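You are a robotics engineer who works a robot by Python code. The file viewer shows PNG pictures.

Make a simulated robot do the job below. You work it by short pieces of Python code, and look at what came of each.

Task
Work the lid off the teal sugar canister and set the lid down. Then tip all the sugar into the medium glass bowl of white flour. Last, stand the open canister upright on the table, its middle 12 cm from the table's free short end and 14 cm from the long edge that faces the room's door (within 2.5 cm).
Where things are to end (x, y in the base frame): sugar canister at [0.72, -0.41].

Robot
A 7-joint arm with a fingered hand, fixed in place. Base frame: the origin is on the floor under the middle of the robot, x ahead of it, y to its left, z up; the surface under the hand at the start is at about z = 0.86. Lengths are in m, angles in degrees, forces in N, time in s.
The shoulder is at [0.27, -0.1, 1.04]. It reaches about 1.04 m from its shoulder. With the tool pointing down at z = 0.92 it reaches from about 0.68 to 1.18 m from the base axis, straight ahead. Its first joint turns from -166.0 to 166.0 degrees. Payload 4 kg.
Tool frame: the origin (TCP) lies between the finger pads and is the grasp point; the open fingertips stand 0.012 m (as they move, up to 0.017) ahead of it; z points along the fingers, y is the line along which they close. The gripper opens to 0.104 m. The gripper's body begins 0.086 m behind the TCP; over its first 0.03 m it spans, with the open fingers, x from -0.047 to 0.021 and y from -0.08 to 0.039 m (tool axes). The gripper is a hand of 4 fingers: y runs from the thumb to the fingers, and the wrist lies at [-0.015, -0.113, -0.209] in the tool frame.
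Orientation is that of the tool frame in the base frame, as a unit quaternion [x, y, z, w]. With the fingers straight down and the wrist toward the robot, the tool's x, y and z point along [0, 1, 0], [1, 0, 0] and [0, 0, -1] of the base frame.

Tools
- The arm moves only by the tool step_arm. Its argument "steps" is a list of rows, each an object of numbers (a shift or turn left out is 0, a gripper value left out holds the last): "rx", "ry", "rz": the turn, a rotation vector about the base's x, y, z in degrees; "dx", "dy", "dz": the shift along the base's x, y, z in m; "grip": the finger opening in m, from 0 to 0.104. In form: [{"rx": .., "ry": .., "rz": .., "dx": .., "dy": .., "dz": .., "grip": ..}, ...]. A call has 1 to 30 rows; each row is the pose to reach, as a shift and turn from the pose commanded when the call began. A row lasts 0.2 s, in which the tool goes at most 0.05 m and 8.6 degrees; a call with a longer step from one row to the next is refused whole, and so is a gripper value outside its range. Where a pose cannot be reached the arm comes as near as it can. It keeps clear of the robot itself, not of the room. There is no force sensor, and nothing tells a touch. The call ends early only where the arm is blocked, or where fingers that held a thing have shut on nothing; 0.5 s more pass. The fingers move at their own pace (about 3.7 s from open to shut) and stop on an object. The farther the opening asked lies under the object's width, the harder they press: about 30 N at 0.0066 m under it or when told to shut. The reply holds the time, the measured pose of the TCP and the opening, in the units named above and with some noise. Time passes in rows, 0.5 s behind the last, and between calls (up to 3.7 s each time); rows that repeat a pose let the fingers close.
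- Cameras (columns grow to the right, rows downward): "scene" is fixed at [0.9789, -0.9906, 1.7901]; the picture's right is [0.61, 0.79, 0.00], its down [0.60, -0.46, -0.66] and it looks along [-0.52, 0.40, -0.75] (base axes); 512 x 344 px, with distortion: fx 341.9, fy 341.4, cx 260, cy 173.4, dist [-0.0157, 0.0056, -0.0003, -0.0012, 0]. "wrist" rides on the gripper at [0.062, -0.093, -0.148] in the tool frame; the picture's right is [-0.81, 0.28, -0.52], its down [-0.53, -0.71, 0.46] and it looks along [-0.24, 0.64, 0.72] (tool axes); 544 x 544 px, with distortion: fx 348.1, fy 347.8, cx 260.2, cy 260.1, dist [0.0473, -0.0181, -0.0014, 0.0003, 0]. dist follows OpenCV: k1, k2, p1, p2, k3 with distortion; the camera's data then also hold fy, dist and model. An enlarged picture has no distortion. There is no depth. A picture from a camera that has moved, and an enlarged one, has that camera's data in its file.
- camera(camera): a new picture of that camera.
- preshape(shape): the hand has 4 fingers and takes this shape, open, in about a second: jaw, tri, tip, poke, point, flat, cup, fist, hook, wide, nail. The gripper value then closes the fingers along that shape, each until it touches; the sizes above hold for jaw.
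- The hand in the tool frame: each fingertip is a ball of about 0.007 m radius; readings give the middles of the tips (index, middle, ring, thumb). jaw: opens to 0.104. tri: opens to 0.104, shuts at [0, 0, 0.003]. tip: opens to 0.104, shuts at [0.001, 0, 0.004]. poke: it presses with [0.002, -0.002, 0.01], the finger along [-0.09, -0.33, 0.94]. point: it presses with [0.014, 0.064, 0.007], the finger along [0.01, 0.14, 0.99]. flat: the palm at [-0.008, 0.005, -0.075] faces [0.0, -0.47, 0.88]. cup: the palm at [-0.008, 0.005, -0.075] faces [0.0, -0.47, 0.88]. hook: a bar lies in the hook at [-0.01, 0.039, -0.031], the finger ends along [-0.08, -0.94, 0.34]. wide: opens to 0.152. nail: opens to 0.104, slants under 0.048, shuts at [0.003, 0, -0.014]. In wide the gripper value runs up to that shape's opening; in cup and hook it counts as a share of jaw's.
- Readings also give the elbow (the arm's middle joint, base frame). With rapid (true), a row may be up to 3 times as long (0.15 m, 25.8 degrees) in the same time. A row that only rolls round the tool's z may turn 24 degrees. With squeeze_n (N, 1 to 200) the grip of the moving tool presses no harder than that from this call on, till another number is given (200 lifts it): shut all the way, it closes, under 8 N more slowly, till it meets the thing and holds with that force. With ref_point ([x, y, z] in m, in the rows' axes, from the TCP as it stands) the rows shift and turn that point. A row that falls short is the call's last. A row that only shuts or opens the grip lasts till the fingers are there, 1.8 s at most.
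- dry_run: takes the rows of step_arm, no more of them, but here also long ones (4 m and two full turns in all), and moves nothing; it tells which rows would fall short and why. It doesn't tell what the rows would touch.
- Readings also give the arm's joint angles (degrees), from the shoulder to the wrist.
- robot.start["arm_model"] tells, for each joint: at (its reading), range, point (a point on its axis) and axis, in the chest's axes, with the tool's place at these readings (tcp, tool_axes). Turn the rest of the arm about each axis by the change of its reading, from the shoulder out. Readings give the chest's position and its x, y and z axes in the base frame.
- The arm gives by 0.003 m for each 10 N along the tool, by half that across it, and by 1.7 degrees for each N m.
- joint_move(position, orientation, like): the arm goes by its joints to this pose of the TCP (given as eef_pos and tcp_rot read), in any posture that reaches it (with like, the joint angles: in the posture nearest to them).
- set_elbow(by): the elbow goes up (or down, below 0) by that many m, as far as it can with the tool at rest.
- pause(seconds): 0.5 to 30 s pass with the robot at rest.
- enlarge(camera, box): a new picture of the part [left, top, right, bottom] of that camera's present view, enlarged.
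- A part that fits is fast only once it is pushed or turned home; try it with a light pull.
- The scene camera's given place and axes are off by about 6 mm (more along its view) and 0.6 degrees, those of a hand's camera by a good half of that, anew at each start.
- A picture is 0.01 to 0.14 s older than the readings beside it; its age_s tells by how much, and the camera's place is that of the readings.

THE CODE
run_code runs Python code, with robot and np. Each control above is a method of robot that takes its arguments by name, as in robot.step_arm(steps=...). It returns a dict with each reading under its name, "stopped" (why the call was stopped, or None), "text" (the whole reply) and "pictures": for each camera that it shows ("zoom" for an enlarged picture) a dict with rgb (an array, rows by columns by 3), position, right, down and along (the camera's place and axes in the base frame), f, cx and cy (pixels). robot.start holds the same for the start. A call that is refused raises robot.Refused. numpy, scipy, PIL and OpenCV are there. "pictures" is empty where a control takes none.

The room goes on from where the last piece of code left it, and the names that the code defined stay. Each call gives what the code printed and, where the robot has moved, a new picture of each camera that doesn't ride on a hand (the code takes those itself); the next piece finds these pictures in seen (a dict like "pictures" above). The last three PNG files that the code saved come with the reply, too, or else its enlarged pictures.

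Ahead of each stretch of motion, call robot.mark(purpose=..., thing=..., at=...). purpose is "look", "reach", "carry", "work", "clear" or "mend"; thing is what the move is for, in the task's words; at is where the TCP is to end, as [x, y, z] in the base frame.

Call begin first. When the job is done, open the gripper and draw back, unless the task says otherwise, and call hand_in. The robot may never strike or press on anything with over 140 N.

Request:
begin()

```text
The code runs in /workdir/runs/start0.
time_s: 0.0
eef_pos: [0.4367, -0.3466, 1.2718]
tcp_rot: [0.707, 0.707, 0.001, 0.0]
width: 0.1035
shape: jaw
fingertips: [[0.0055, 0.0582, 0.003], [-0.0111, 0.0599, 0.0038], [-0.0281, 0.0591, -0.0005], [-0.0002, -0.059, 0.0014]]
joint angles: [5.6, -34.4, -38.8, 111.8, 4.6, 68.4, -45.1]
elbow: [0.0561, -0.1028, 1.4097]
chest position: [0.2718, -0.001, 1.0382]
chest axes: [[1.0, 0.0004, -0.0011], [-0.0004, 1.0, 0.0012], [0.0011, -0.0012, 1.0]]
at 0 s; pictures: scene
```

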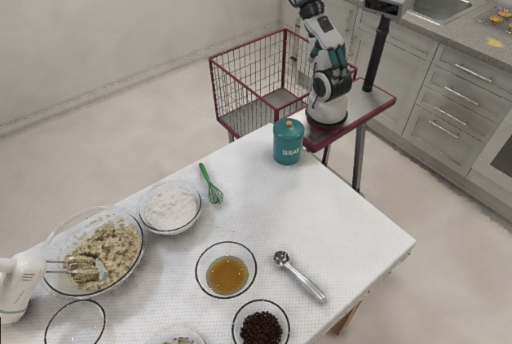

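```python
from PIL import Image
print(robot.start.keys())
for k,v in robot.start.items():
    if k not in ('pictures',): print(k, v)
p=robot.start['pictures']['scene']
print({k:v for k,v in p.items() if k!='rgb'})
Image.fromarray(p['rgb']).resize((1536,1032),Image.LANCZOS).save('s0.png')
r=robot.camera(camera='wrist')
w=r['pictures']['wrist']
print({k:v for k,v in w.items() if k!='rgb'})
Image.fromarray(w['rgb']).resize((1088,1088),Image.LANCZOS).save('w0.png')
r=robot.enlarge(camera='scene',box=[248,105,328,175])
z=r['pictures']['zoom']
print({k:v for k,v in z.items() if k!='rgb'}, z['rgb'].shape)
Image.fromarray(z['rgb']).save('z0.png')
```

```text
dict_keys(['stopped', 'text', 'time_s', 'eef_pos', 'tcp_rot', 'width', 'shape', 'fingertips', 'joint angles', 'elbow', 'chest position', 'chest axes', 'pictures', 'arm_model'])
stopped None
text time_s: 0.0
eef_pos: [0.4367, -0.3466, 1.2718]
tcp_rot: [0.707, 0.707, 0.001, 0.0]
width: 0.1035
shape: jaw
fingertips: [[0.0055, 0.0582, 0.003], [-0.0111, 0.0599, 0.0038], [-0.0281, 0.0591, -0.0005], [-0.0002, -0.059, 0.0014]]
joint angles: [5.6, -34.4, -38.8, 111.8, 4.6, 68.4, -45.1]
elbow: [0.0561, -0.1028, 1.4097]
chest position: [0.2718, -0.001, 1.0382]
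chest axes: [[1.0, 0.0004, -0.0011], [-0.0004, 1.0, 0.0012], [0.0011, -0.0012, 1.0]]
time_s 0.0
eef_pos [0.4367, -0.3466, 1.2718]
tcp_rot [0.707, 0.707, 0.001, 0.0]
width 0.1035
shape jaw
fingertips [[0.0055, 0.0582, 0.003], [-0.0111, 0.0599, 0.0038], [-0.0281, 0.0591, -0.0005], [-0.0002, -0.059, 0.0014]]
joint angles [5.6, -34.4, -38.8, 111.8, 4.6, 68.4, -45.1]
elbow [0.0561, -0.1028, 1.4097]
chest position [0.2718, -0.001, 1.0382]
chest axes [[1.0, 0.0004, -0.0011], [-0.0004, 1.0, 0.0012], [0.0011, -0.0012, 1.0]]
arm_model {'at': [5.63, -34.36, -38.82, 111.78, 4.58, 68.43, -45.05], 'range': [[-164.0, 164.0], [-84.0, 118.0], [-147.0, 147.0], [2.0, 147.0], [-164.0, 164.0], [-115.0, 115.0], [-172.0, 172.0]], 'point': [[-0.001, -0.0989, -0.1429], [-0.0011, -0.0988, 0.0011], [-0.0727, -0.0916, 0.106], [-0.2165, -0.1024, 0.3685], [-0.1391, -0.1897, 0.4182], [0.0515, -0.358, 0.4447], [0.0937, -0.358, 0.3889]], 'axis': [[0.0011, -0.0012, -1.0], [0.0981, 0.9952, -0.0011], [-0.5626, 0.0564, 0.8248], [0.591, 0.725, 0.3536], [0.7455, -0.6583, 0.1037], [0.5646, 0.7066, 0.4267], [0.6034, -0.0006, -0.7974]], 'slides': [False, False, False, False, False, False, False], 'tcp': [0.1654, -0.3432, 0.2357], 'tool_axes': [[0.0002, 1.0, -0.0006], [1.0, -0.0002, 0.002], [0.002, -0.0006, -1.0]]}
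{'position': array([ 0.9789, -0.9906,  1.7901]), 'right': array([0.6089, 0.7932, 0.    ]), 'down': array([ 0.596 , -0.4576, -0.6598]), 'along': array([-0.5234,  0.4018, -0.7514]), 'f': 341.9, 'cx': 260.0, 'cy': 173.4, 'fy': 341.4, 'dist': array([-0.0157,  0.0056, -0.0003, -0.0012,  0.    ]), 'model': 'radial', 'age_s': 0.047}
{'position': array([ 0.3442, -0.2834,  1.4201]), 'right': array([ 0.2754, -0.8109,  0.5164]), 'down': array([-0.7144, -0.5321, -0.4545]), 'along': array([ 0.6433, -0.2438, -0.7258]), 'f': 348.1, 'cx': 260.2, 'cy': 260.1, 'fy': 347.8, 'dist': array([ 0.0473, -0.0181, -0.0014,  0.0003,  0.    ]), 'model': 'radial', 'age_s': 0.043}
{'position': array([ 0.9789, -0.9906,  1.7901]), 'right': array([0.6089, 0.7932, 0.    ]), 'down': array([ 0.596 , -0.4576, -0.6598]), 'along': array([-0.5234,  0.4018, -0.7514]), 'f': 1683.0, 'cx': 117.7, 'cy': 337.4, 'age_s': 0.047} (346, 512, 3)
at 0 s; pictures: s0.png, w0.png, z0.png
```

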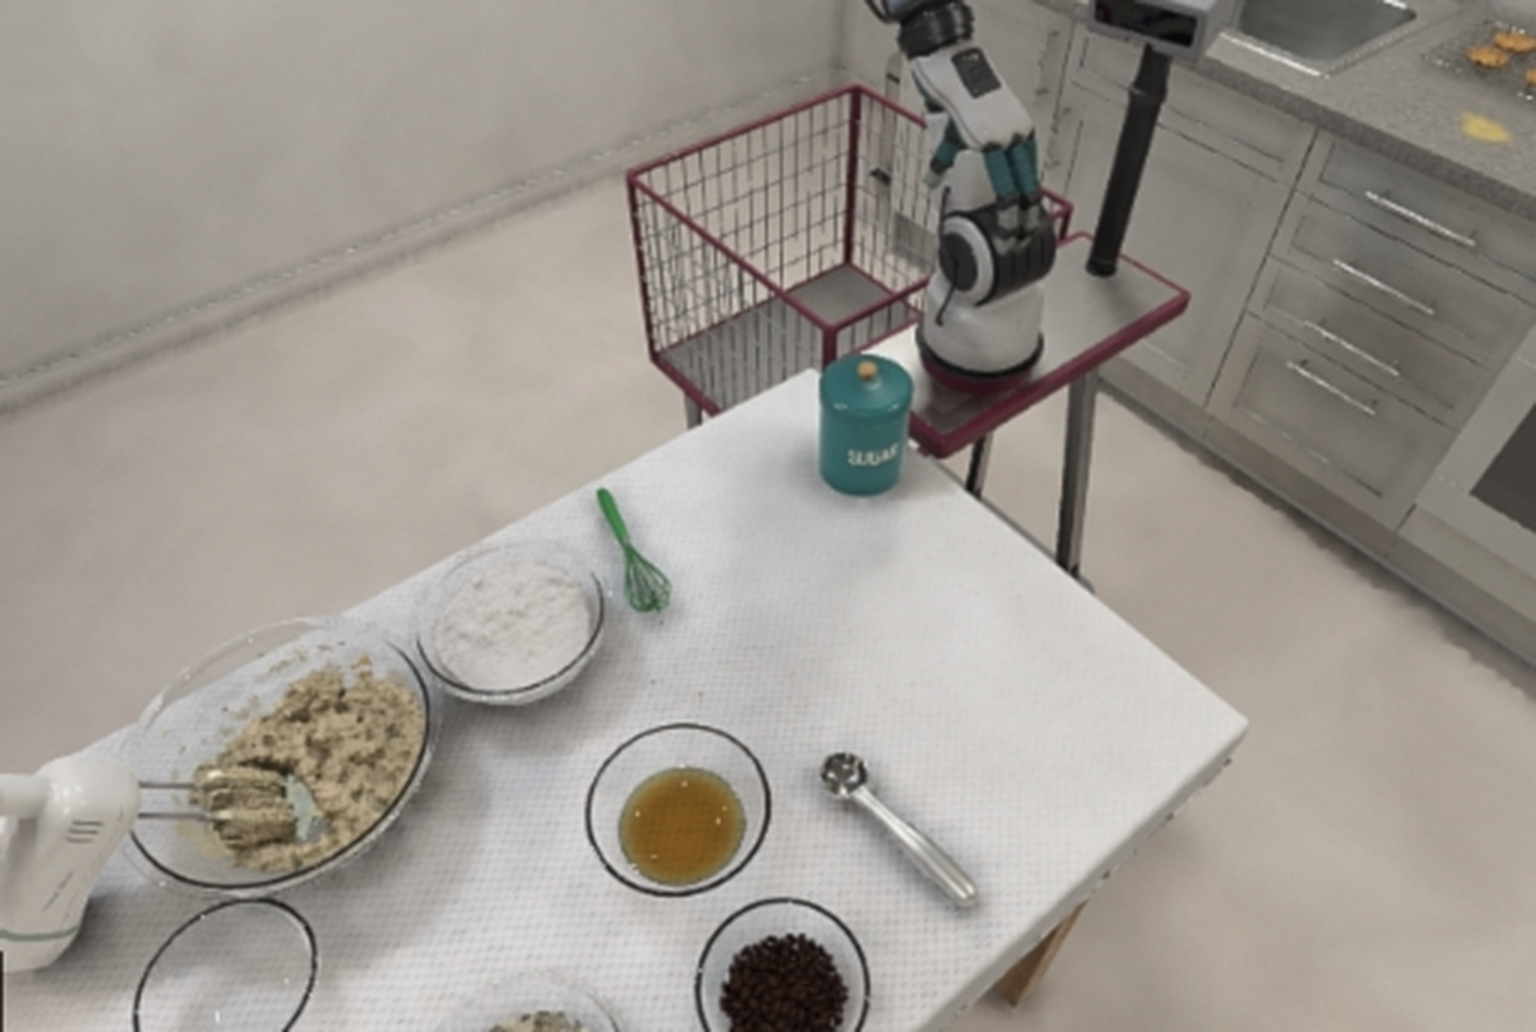

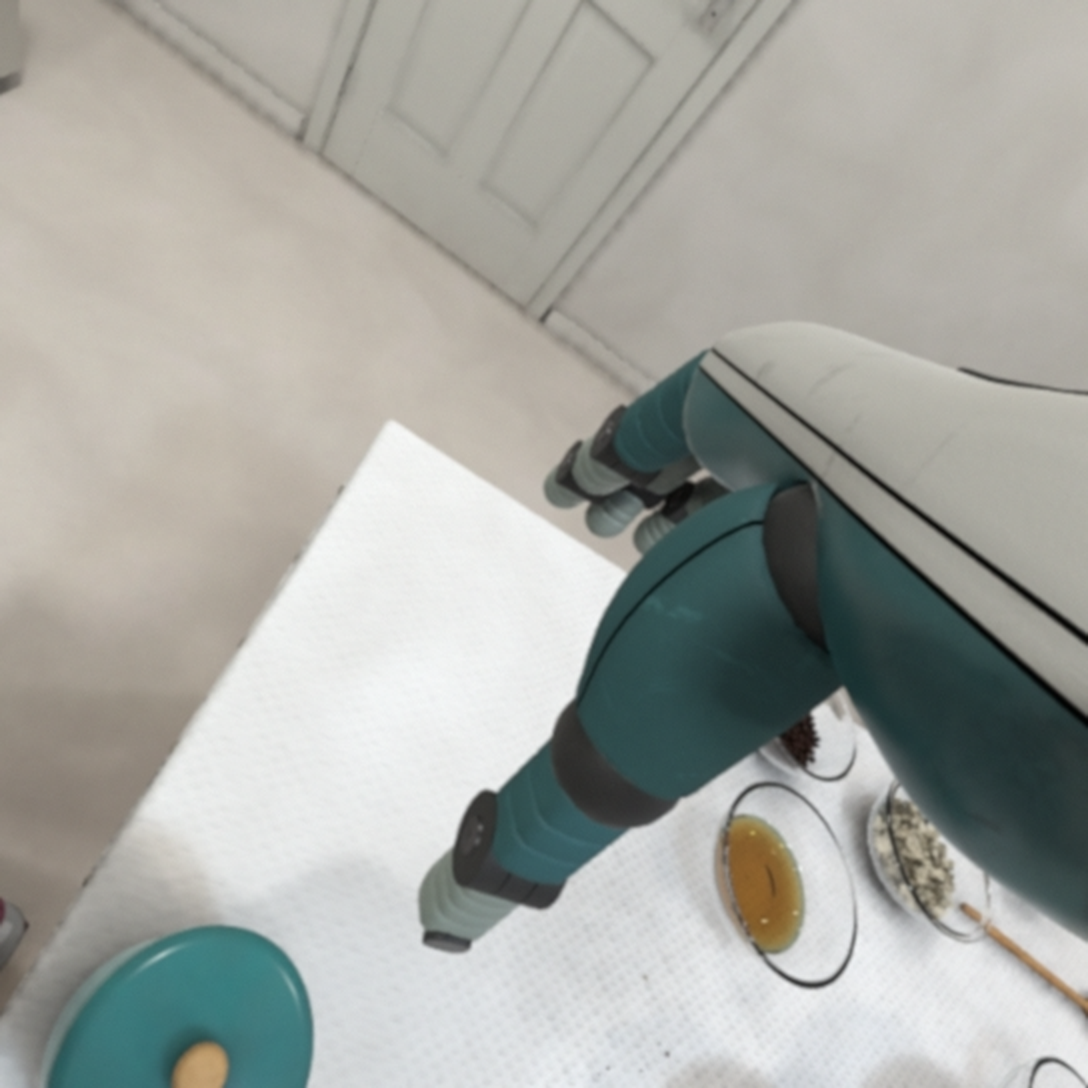

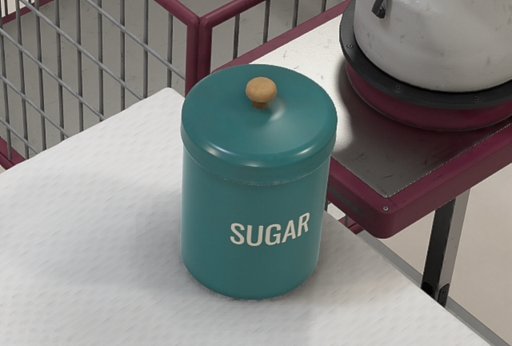

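```python
import cv2
from scipy.spatial.transform import Rotation as R
def Kof(p):
    K=np.array([[p['f'],0,p['cx']],[0,p.get('fy',p['f']),p['cy']],[0,0,1.]])
    d=np.array(p.get('dist',np.zeros(5)),float)
    return K,d
def ray(p,u,v):
    K,d=Kof(p)
    x=cv2.undistortPoints(np.array([[[u,v]]],float),K,d)[0,0]
    r=x[0]*p['right']+x[1]*p['down']+p['along']
    return np.array(p['position']),r/np.linalg.norm(r)
def onz(p,u,v,z):
    o,r=ray(p,u,v); return o+r*(z-o[2])/r[2]
def proj(p,X):
    X=np.atleast_2d(X).astype(float)
    M=np.array([p['right'],p['down'],p['along']])
    Y=(X-p['position'])@M.T
    K,d=Kof(p)
    return cv2.projectPoints(Y,np.zeros(3),np.zeros(3),K,d)[0][:,0,:]
def tri(rays):
    A=np.zeros((3,3));b=np.zeros(3)
    for o,r in rays:
        P=np.eye(3)-np.outer(r,r);A+=P;b+=P@o
    X=np.linalg.solve(A,b)
    return X,[np.linalg.norm(np.cross(X-o,r)) for o,r in rays]
S0=robot.start['pictures']['scene'];W0=w;Z0=z
print('knob',tri([ray(Z0,261,88),ray(W0,100.5,535)]))
print('corner',tri([ray(S0,1248/3-.33,720/3-.33),ray(W0,195.5,210)]))
for n,(u,v) in dict(c1=(1248,720),c2=(810,368),bowl=(512,622),hon=(680,825),wh=(605,492),wh2=(650,610),can=(862,470)).items():
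    print(n,onz(S0,u/3-.33,v/3-.33,0.86))
def zoom(cam,box,name=None,sc=2):
    z=robot.enlarge(camera=cam,box=box)['pictures']['zoom']
    if name:
        im=Image.fromarray(z['rgb']); im.resize((im.width*sc,im.height*sc),Image.LANCZOS).save(name)
    return z
Z1=zoom('scene',[250,112,328,168],'z1.png',3)
Z2=zoom('scene',[120,172,222,240],'z2.png',3)
Z3=zoom('wrist',[0,400,180,544],'z3.png',2)
for q in (Z1,Z2,Z3): print(q['f'],q['cx'],q['cy'],q['rgb'].shape)
```

```text
knob (array([ 0.33368963, -0.36989678,  1.03553591]), [np.float64(0.0012409126281842813), np.float64(0.0012409126281842484)])
corner (array([ 0.84463285, -0.29368927,  0.87833034]), [np.float64(0.002808452161236132), np.float64(0.002808452161236243)])
c1 [ 0.84324716 -0.27661641  0.86      ]
c2 [ 0.13053856 -0.28844507  0.86      ]
bowl [ 0.26752428 -0.82125015  0.86      ]
hon [ 0.58002264 -0.80629359  0.86      ]
wh [ 0.16022119 -0.63668526  0.86      ]
wh2 [ 0.34689381 -0.69059131  0.86      ]
can [ 0.32499011 -0.35964861  0.86      ]
2104.4 76.8 378.7 (346, 512, 3)
1713.4 702.4 8.6 (346, 512, 3)
1075.9 786.8 -323.6 (544, 544, 3)
at 0 s; pictures: z1.png, z2.png, z3.png
```

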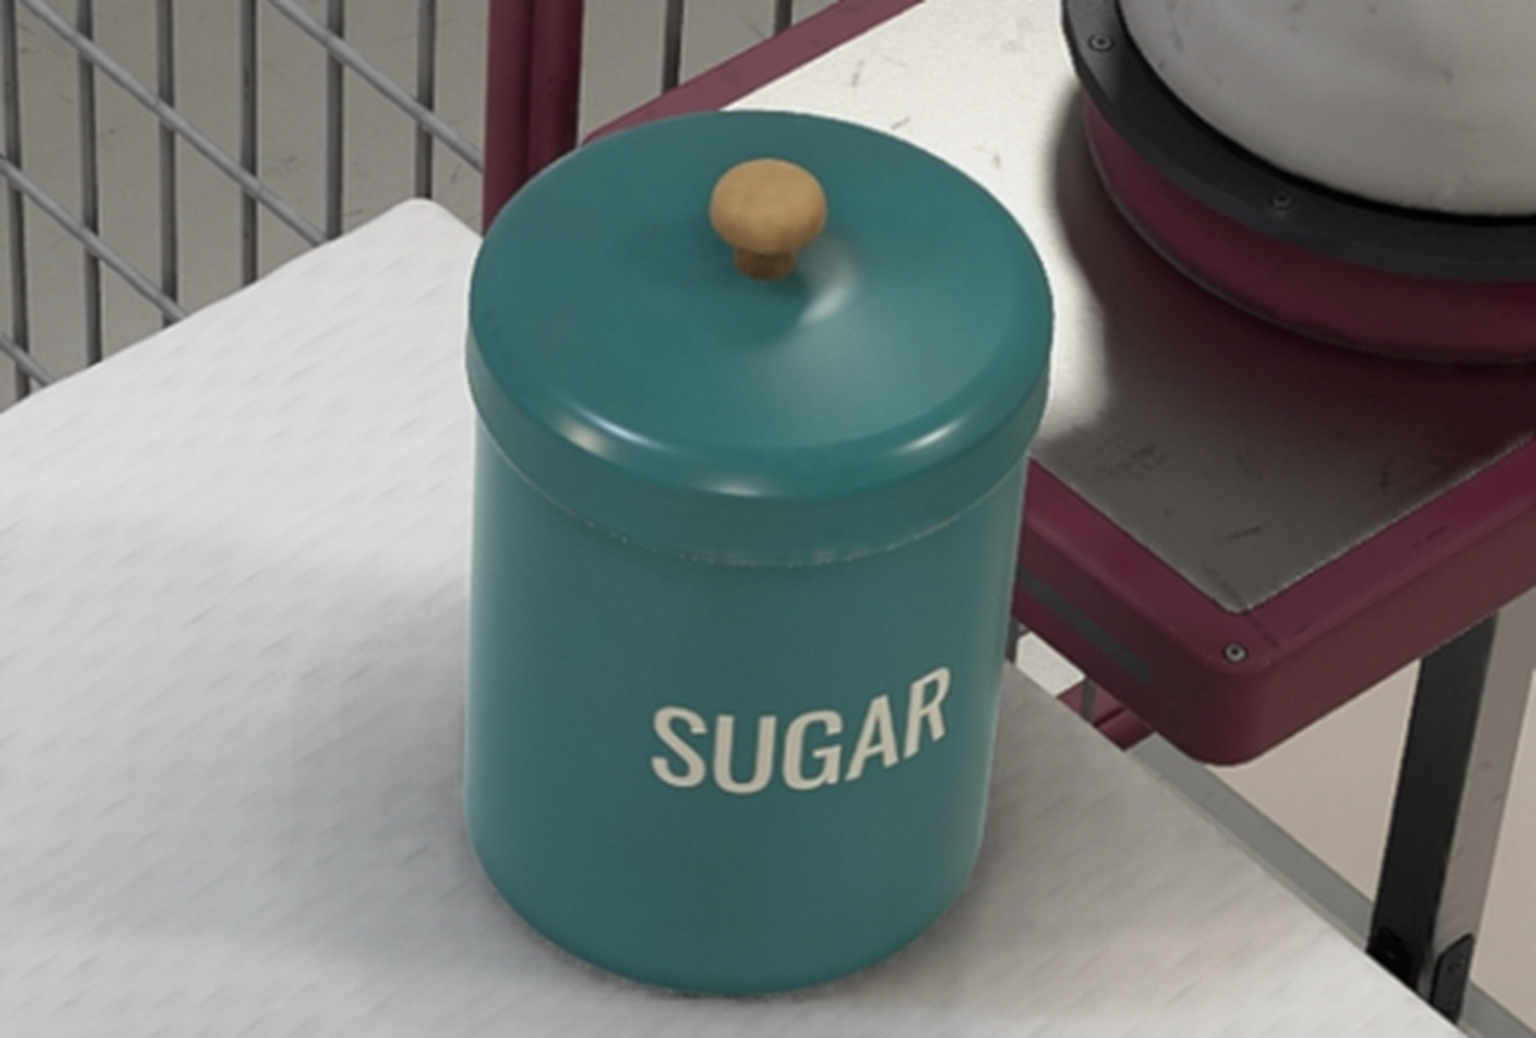

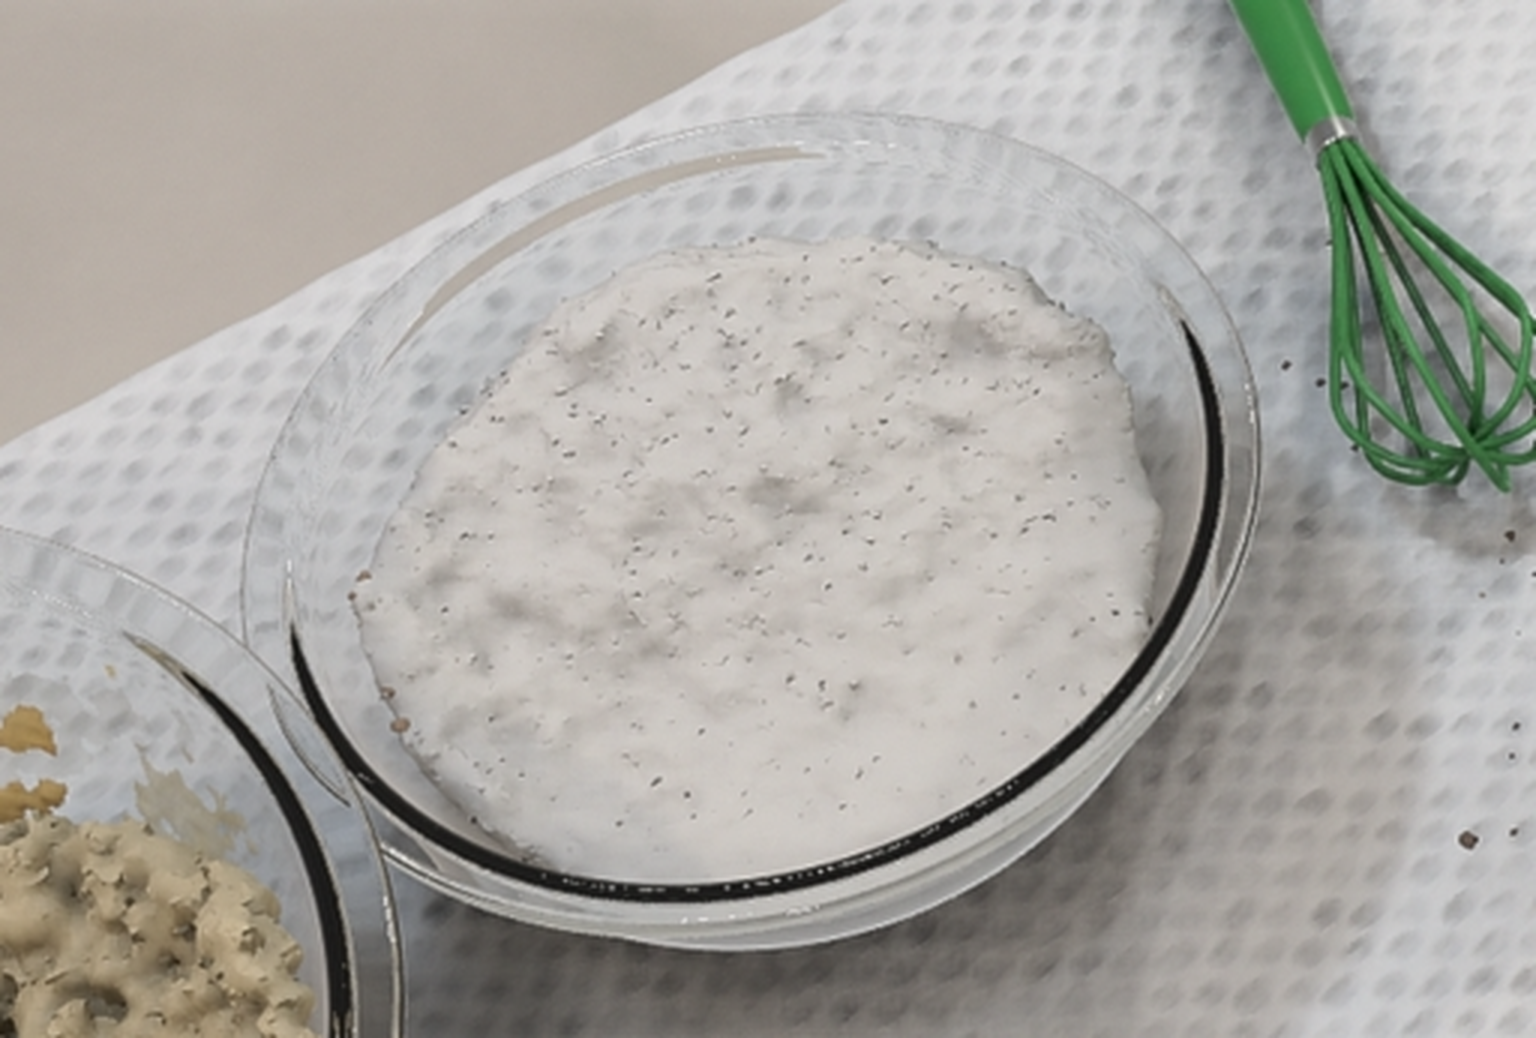

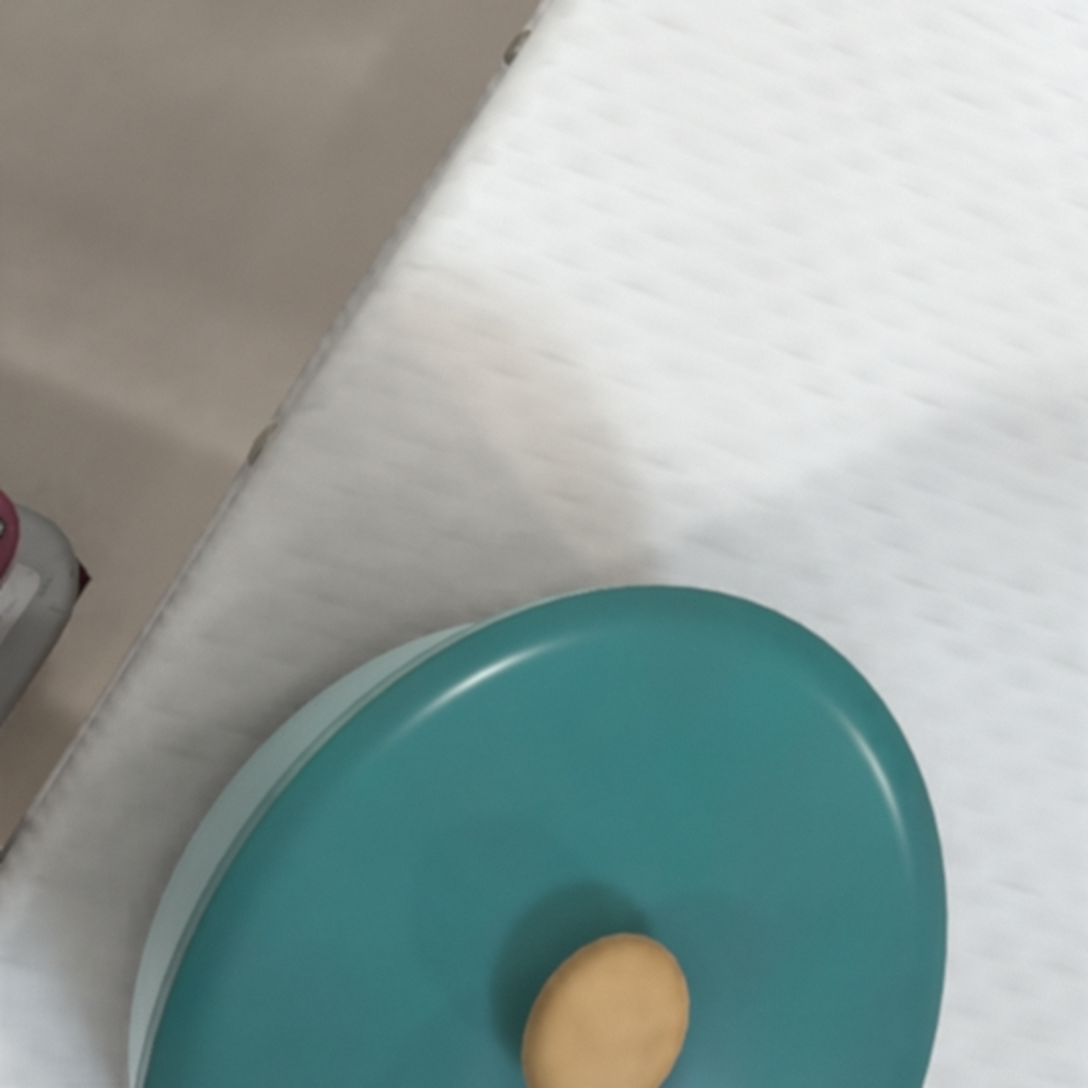

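```python
from PIL import ImageDraw
from scipy.optimize import least_squares
st=robot.start
def tips_world(s):
    Rm=R.from_quat(s['tcp_rot']).as_matrix()
    return np.array(s['eef_pos'])+np.array(s['fingertips'])@Rm.T
def overlay(p,name,pts=(),curves=(),sc=2,rad=3):
    im=Image.fromarray(p['rgb']); im=im.resize((im.width*sc,im.height*sc),Image.LANCZOS)
    d=ImageDraw.Draw(im)
    for X in pts:
        u,v=(proj(p,X)[0]+.5)*sc-.5
        d.ellipse([u-rad,v-rad,u+rad,v+rad],outline=(255,0,0))
    for C in curves:
        uv=(proj(p,C)+.5)*sc-.5
        d.line([tuple(a) for a in uv],fill=(255,0,0),width=1)
    im.save(name)
def circ(c,r,n=90):
    t=np.linspace(0,2*np.pi,n); return np.c_[c[0]+r*np.cos(t),c[1]+r*np.sin(t),np.full(n,c[2])]
def ball(p,c,r,n=40):
    a=c-p['position'];a/=np.linalg.norm(a);u=np.cross(a,[0.3,0.2,1]);u/=np.linalg.norm(u);v=np.cross(a,u)
    t=np.linspace(0,2*np.pi,n)[:,None];return c+r*(np.cos(t)*u+np.sin(t)*v)
ZH=zoom('scene',[285,25,370,85])
T=tips_world(st)
overlay(ZH,'a.png',curves=[ball(ZH,t,0.007) for t in T],sc=3)
overlay(W0,'b.png',curves=[ball(W0,t,0.007) for t in T],sc=2)
print('knob',tri([ray(Z1,768/3-.33,205/3-.33),ray(Z3,606/2,1024/2)]))
# bowl rim
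rim=np.array([(243,600),(262,480),(320,365),(430,248),(560,170),(700,122),(830,111),(950,122),(1100,172),(1200,270),(1250,370),(1262,460),(1240,570),(1170,700),(1080,790),(950,872),(800,922),(650,935),(520,922),(400,873)])/3-.33
for zz in (0.92,0.93,0.94,0.95,0.96):
    P=np.array([onz(Z2,u,v,zz) for u,v in rim])
    f=least_squares(lambda q:np.hypot(P[:,0]-q[0],P[:,1]-q[1])-q[2],[0.3,-0.8,0.1])
    print(zz,f.x.round(4),np.abs(f.fun).max().round(4))
```

```text
knob (array([ 0.33310608, -0.36998359,  1.03449546]), [np.float64(0.0008844472232465768), np.float64(0.0008844472232466266)])
0.92 [ 0.3045 -0.8283  0.1054] 0.0013
0.93 [ 0.3123 -0.8302  0.1042] 0.0013
0.94 [ 0.32   -0.8321  0.103 ] 0.0013
0.95 [ 0.3278 -0.8339  0.1018] 0.0013
0.96 [ 0.3355 -0.8358  0.1006] 0.0012
at 0 s; pictures: a.png, b.png
```

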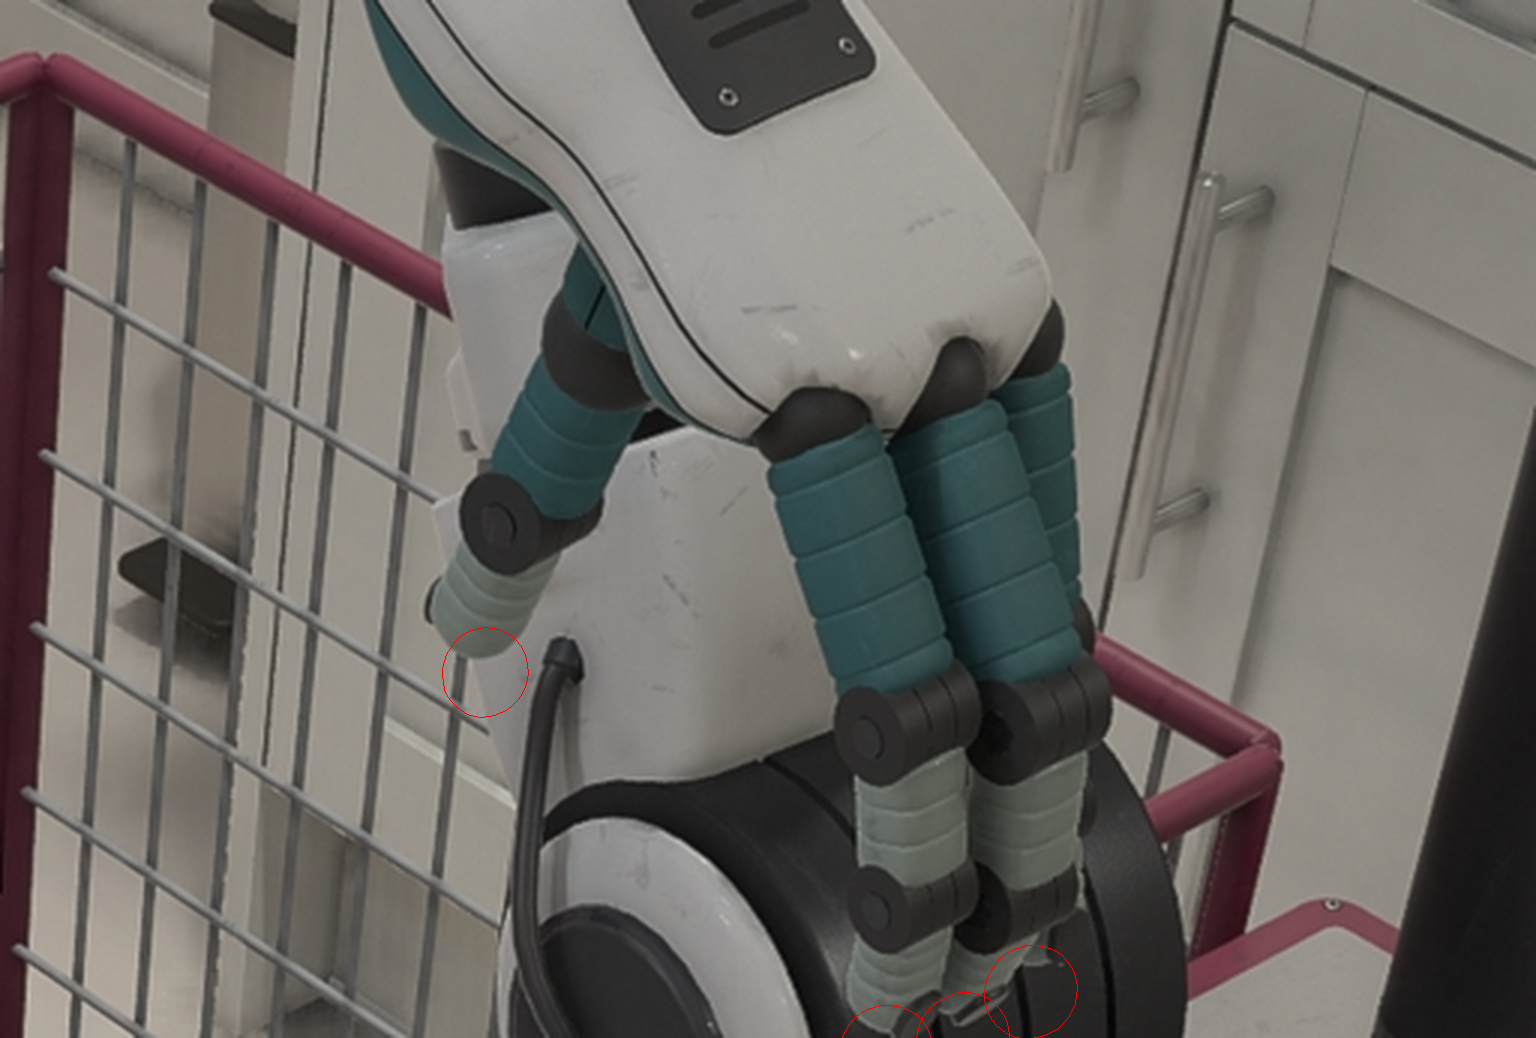

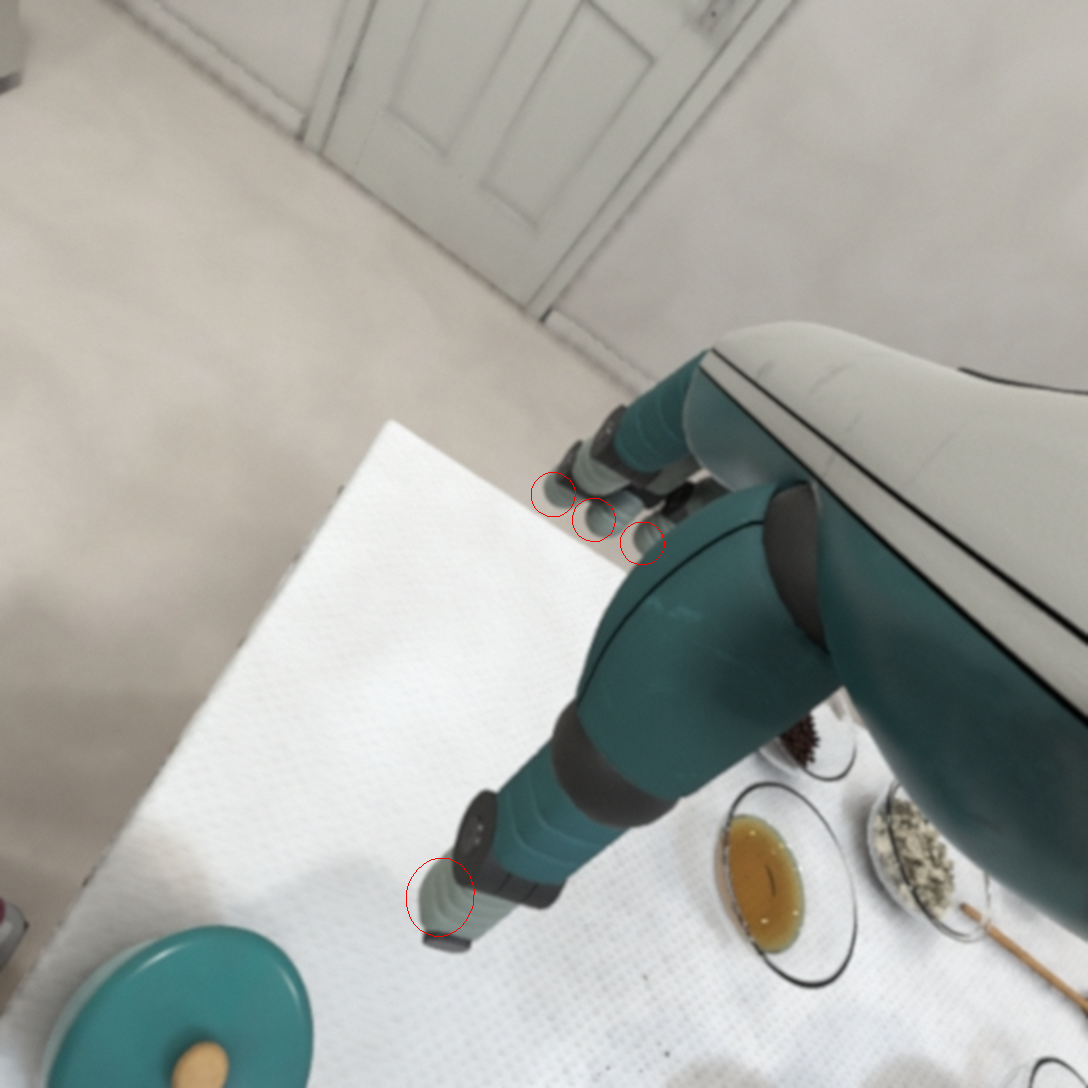

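```python
ZW1=zoom('wrist',[255,205,355,305])
ZW2=zoom('wrist',[180,400,280,500])
ZH2=zoom('scene',[285,40,370,97])
def grid(ims,name):
    w=sum(i.width for i in ims);h=max(i.height for i in ims)
    G=Image.new('RGB',(w,h));x=0
    for i in ims: G.paste(i,(x,0));x+=i.width
    G.save(name)
overlay(ZW1,'/tmp/a.png',curves=[ball(ZW1,t,0.007) for t in T],sc=2)
overlay(ZW2,'/tmp/b.png',curves=[ball(ZW2,t,0.007) for t in T],sc=2)
Image.open('/tmp/a.png').save('a.png');Image.open('/tmp/b.png').save('b.png')
overlay(ZH2,'c.png',curves=[ball(ZH2,t,0.007) for t in T],sc=3)
print(proj(ZW1,T)*2,proj(ZW2,T)*2,proj(ZH2,T)*3)
```

```text
[[ 233.31777649  457.62771584]
 [ 454.7566972   594.85041743]
 [ 717.09277918  723.04898924]
 [-376.2830966  2623.61018304]] [[ 1048.82131395 -1657.42462774]
 [ 1271.90857633 -1519.18047113]
 [ 1536.19742927 -1390.02761791]
 [  434.68270867   524.68092719]] [[1044.52096906  771.09426815]
 [ 973.24598073  820.91747694]
 [ 892.16655377  834.65545723]
 [ 471.51284265  435.49748898]]
at 0 s; pictures: a.png, b.png, c.png
```

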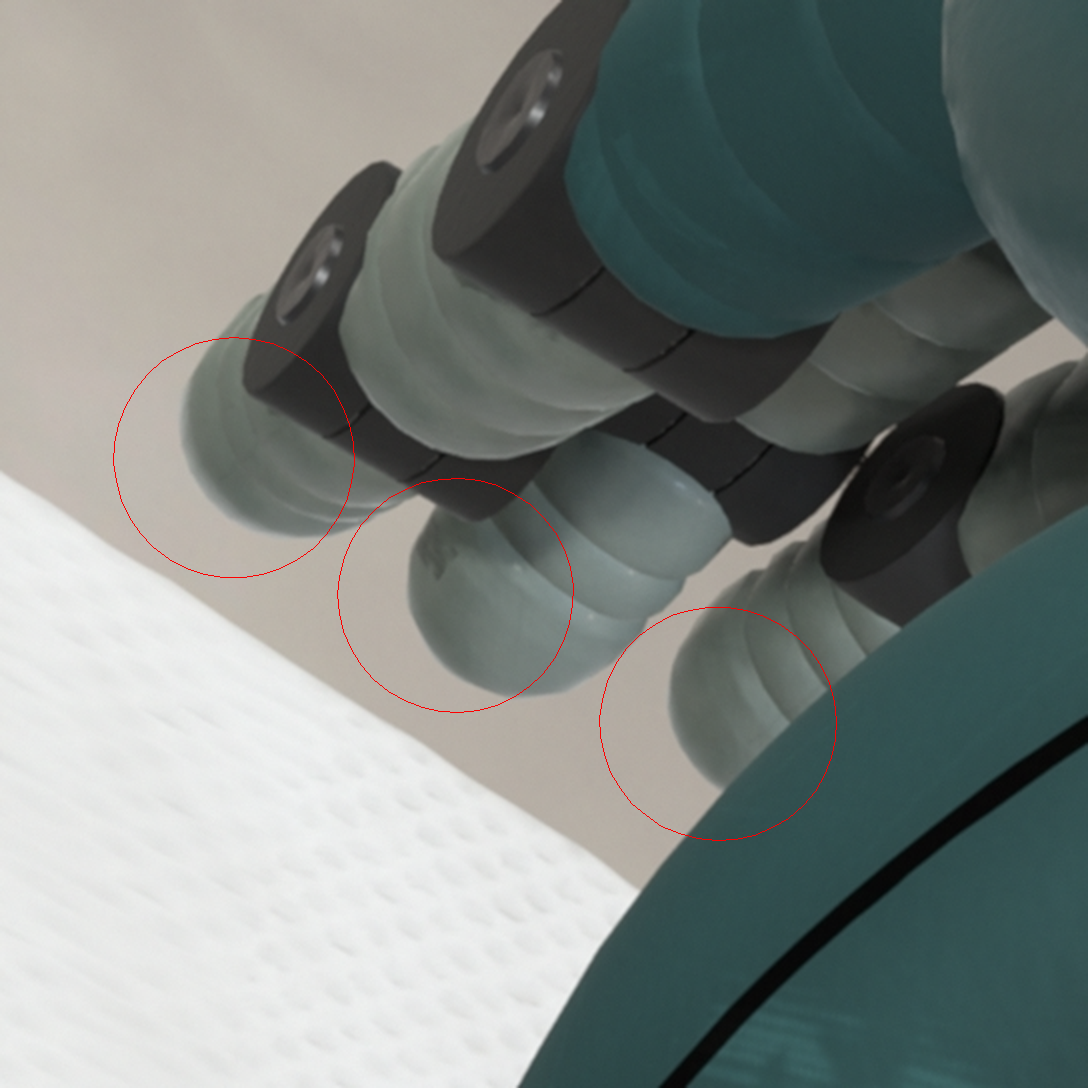

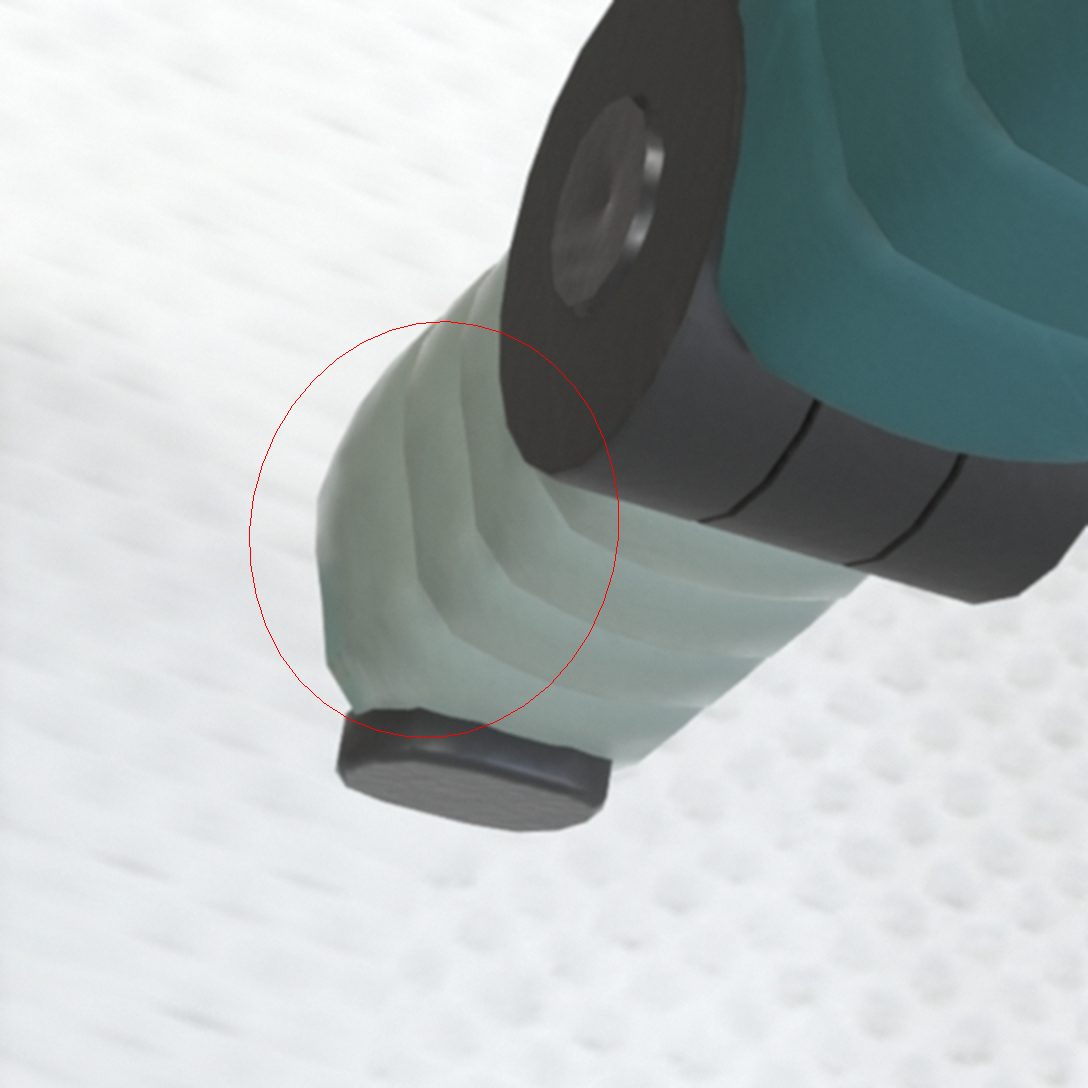

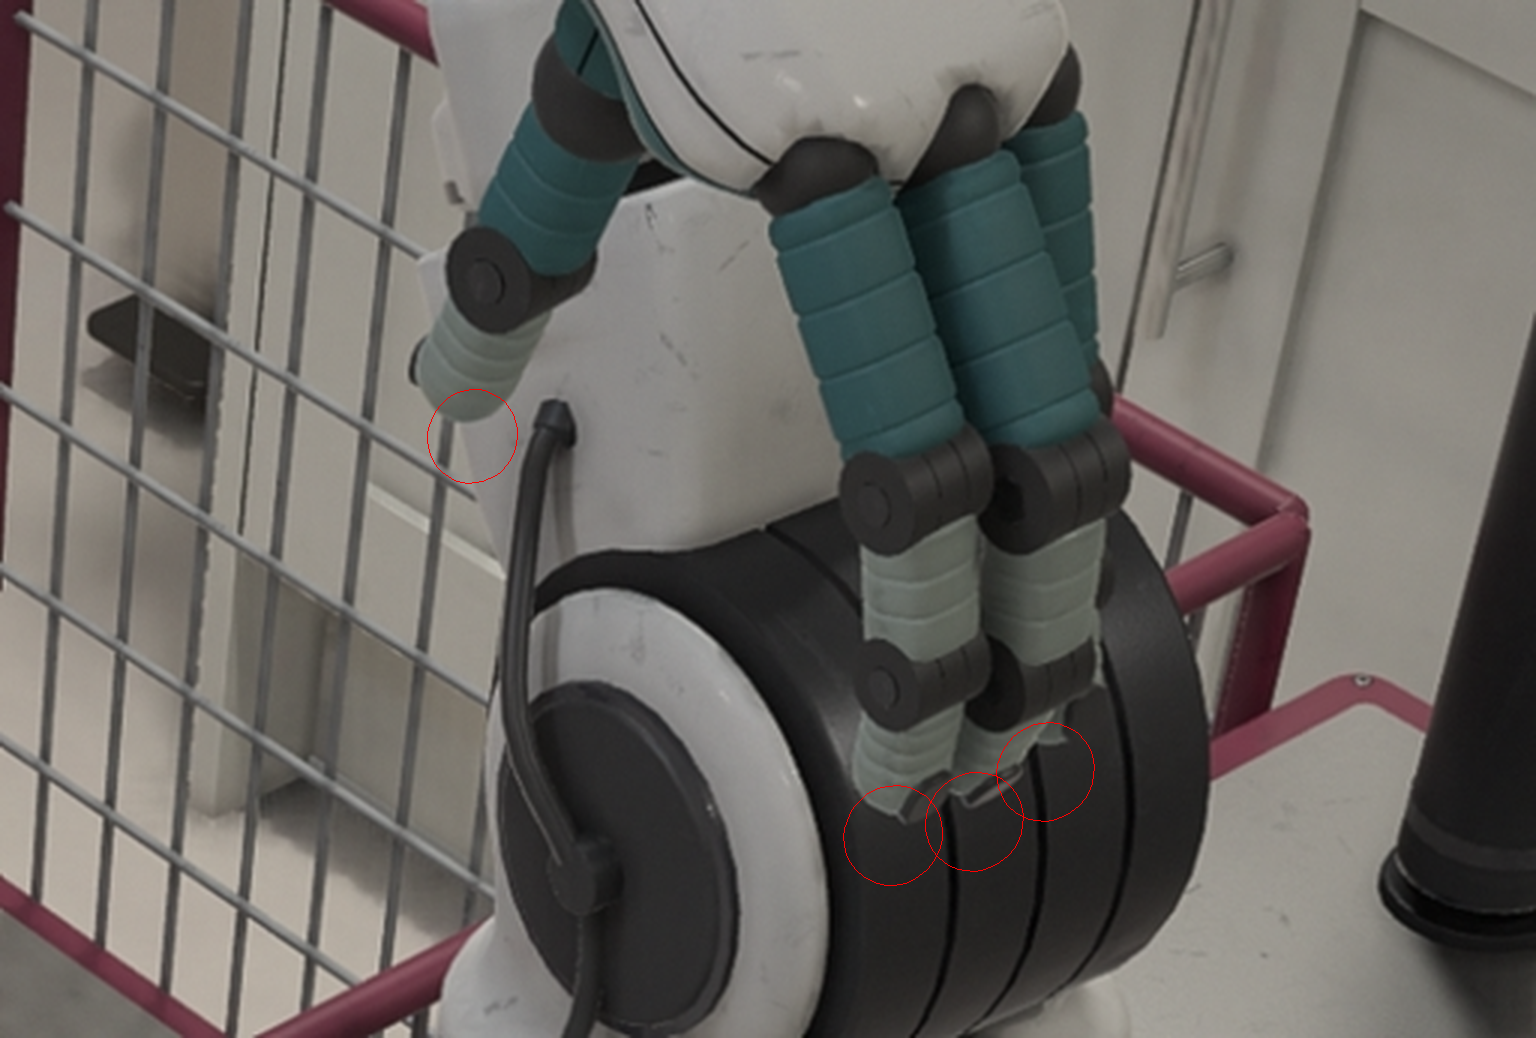

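```python
ZW3=zoom('wrist',[290,385,449,544],'d.png',2)
ZS3=zoom('scene',[170,205,300,305],'e.png',3)
ZW4=zoom('wrist',[145,180,245,280])
ZS4=zoom('scene',[350,215,440,285])
grid([Image.fromarray(ZW4['rgb']),Image.fromarray(ZS4['rgb'])],'f.png')
```

```text
at 0 s; pictures: d.png, e.png, f.png
```

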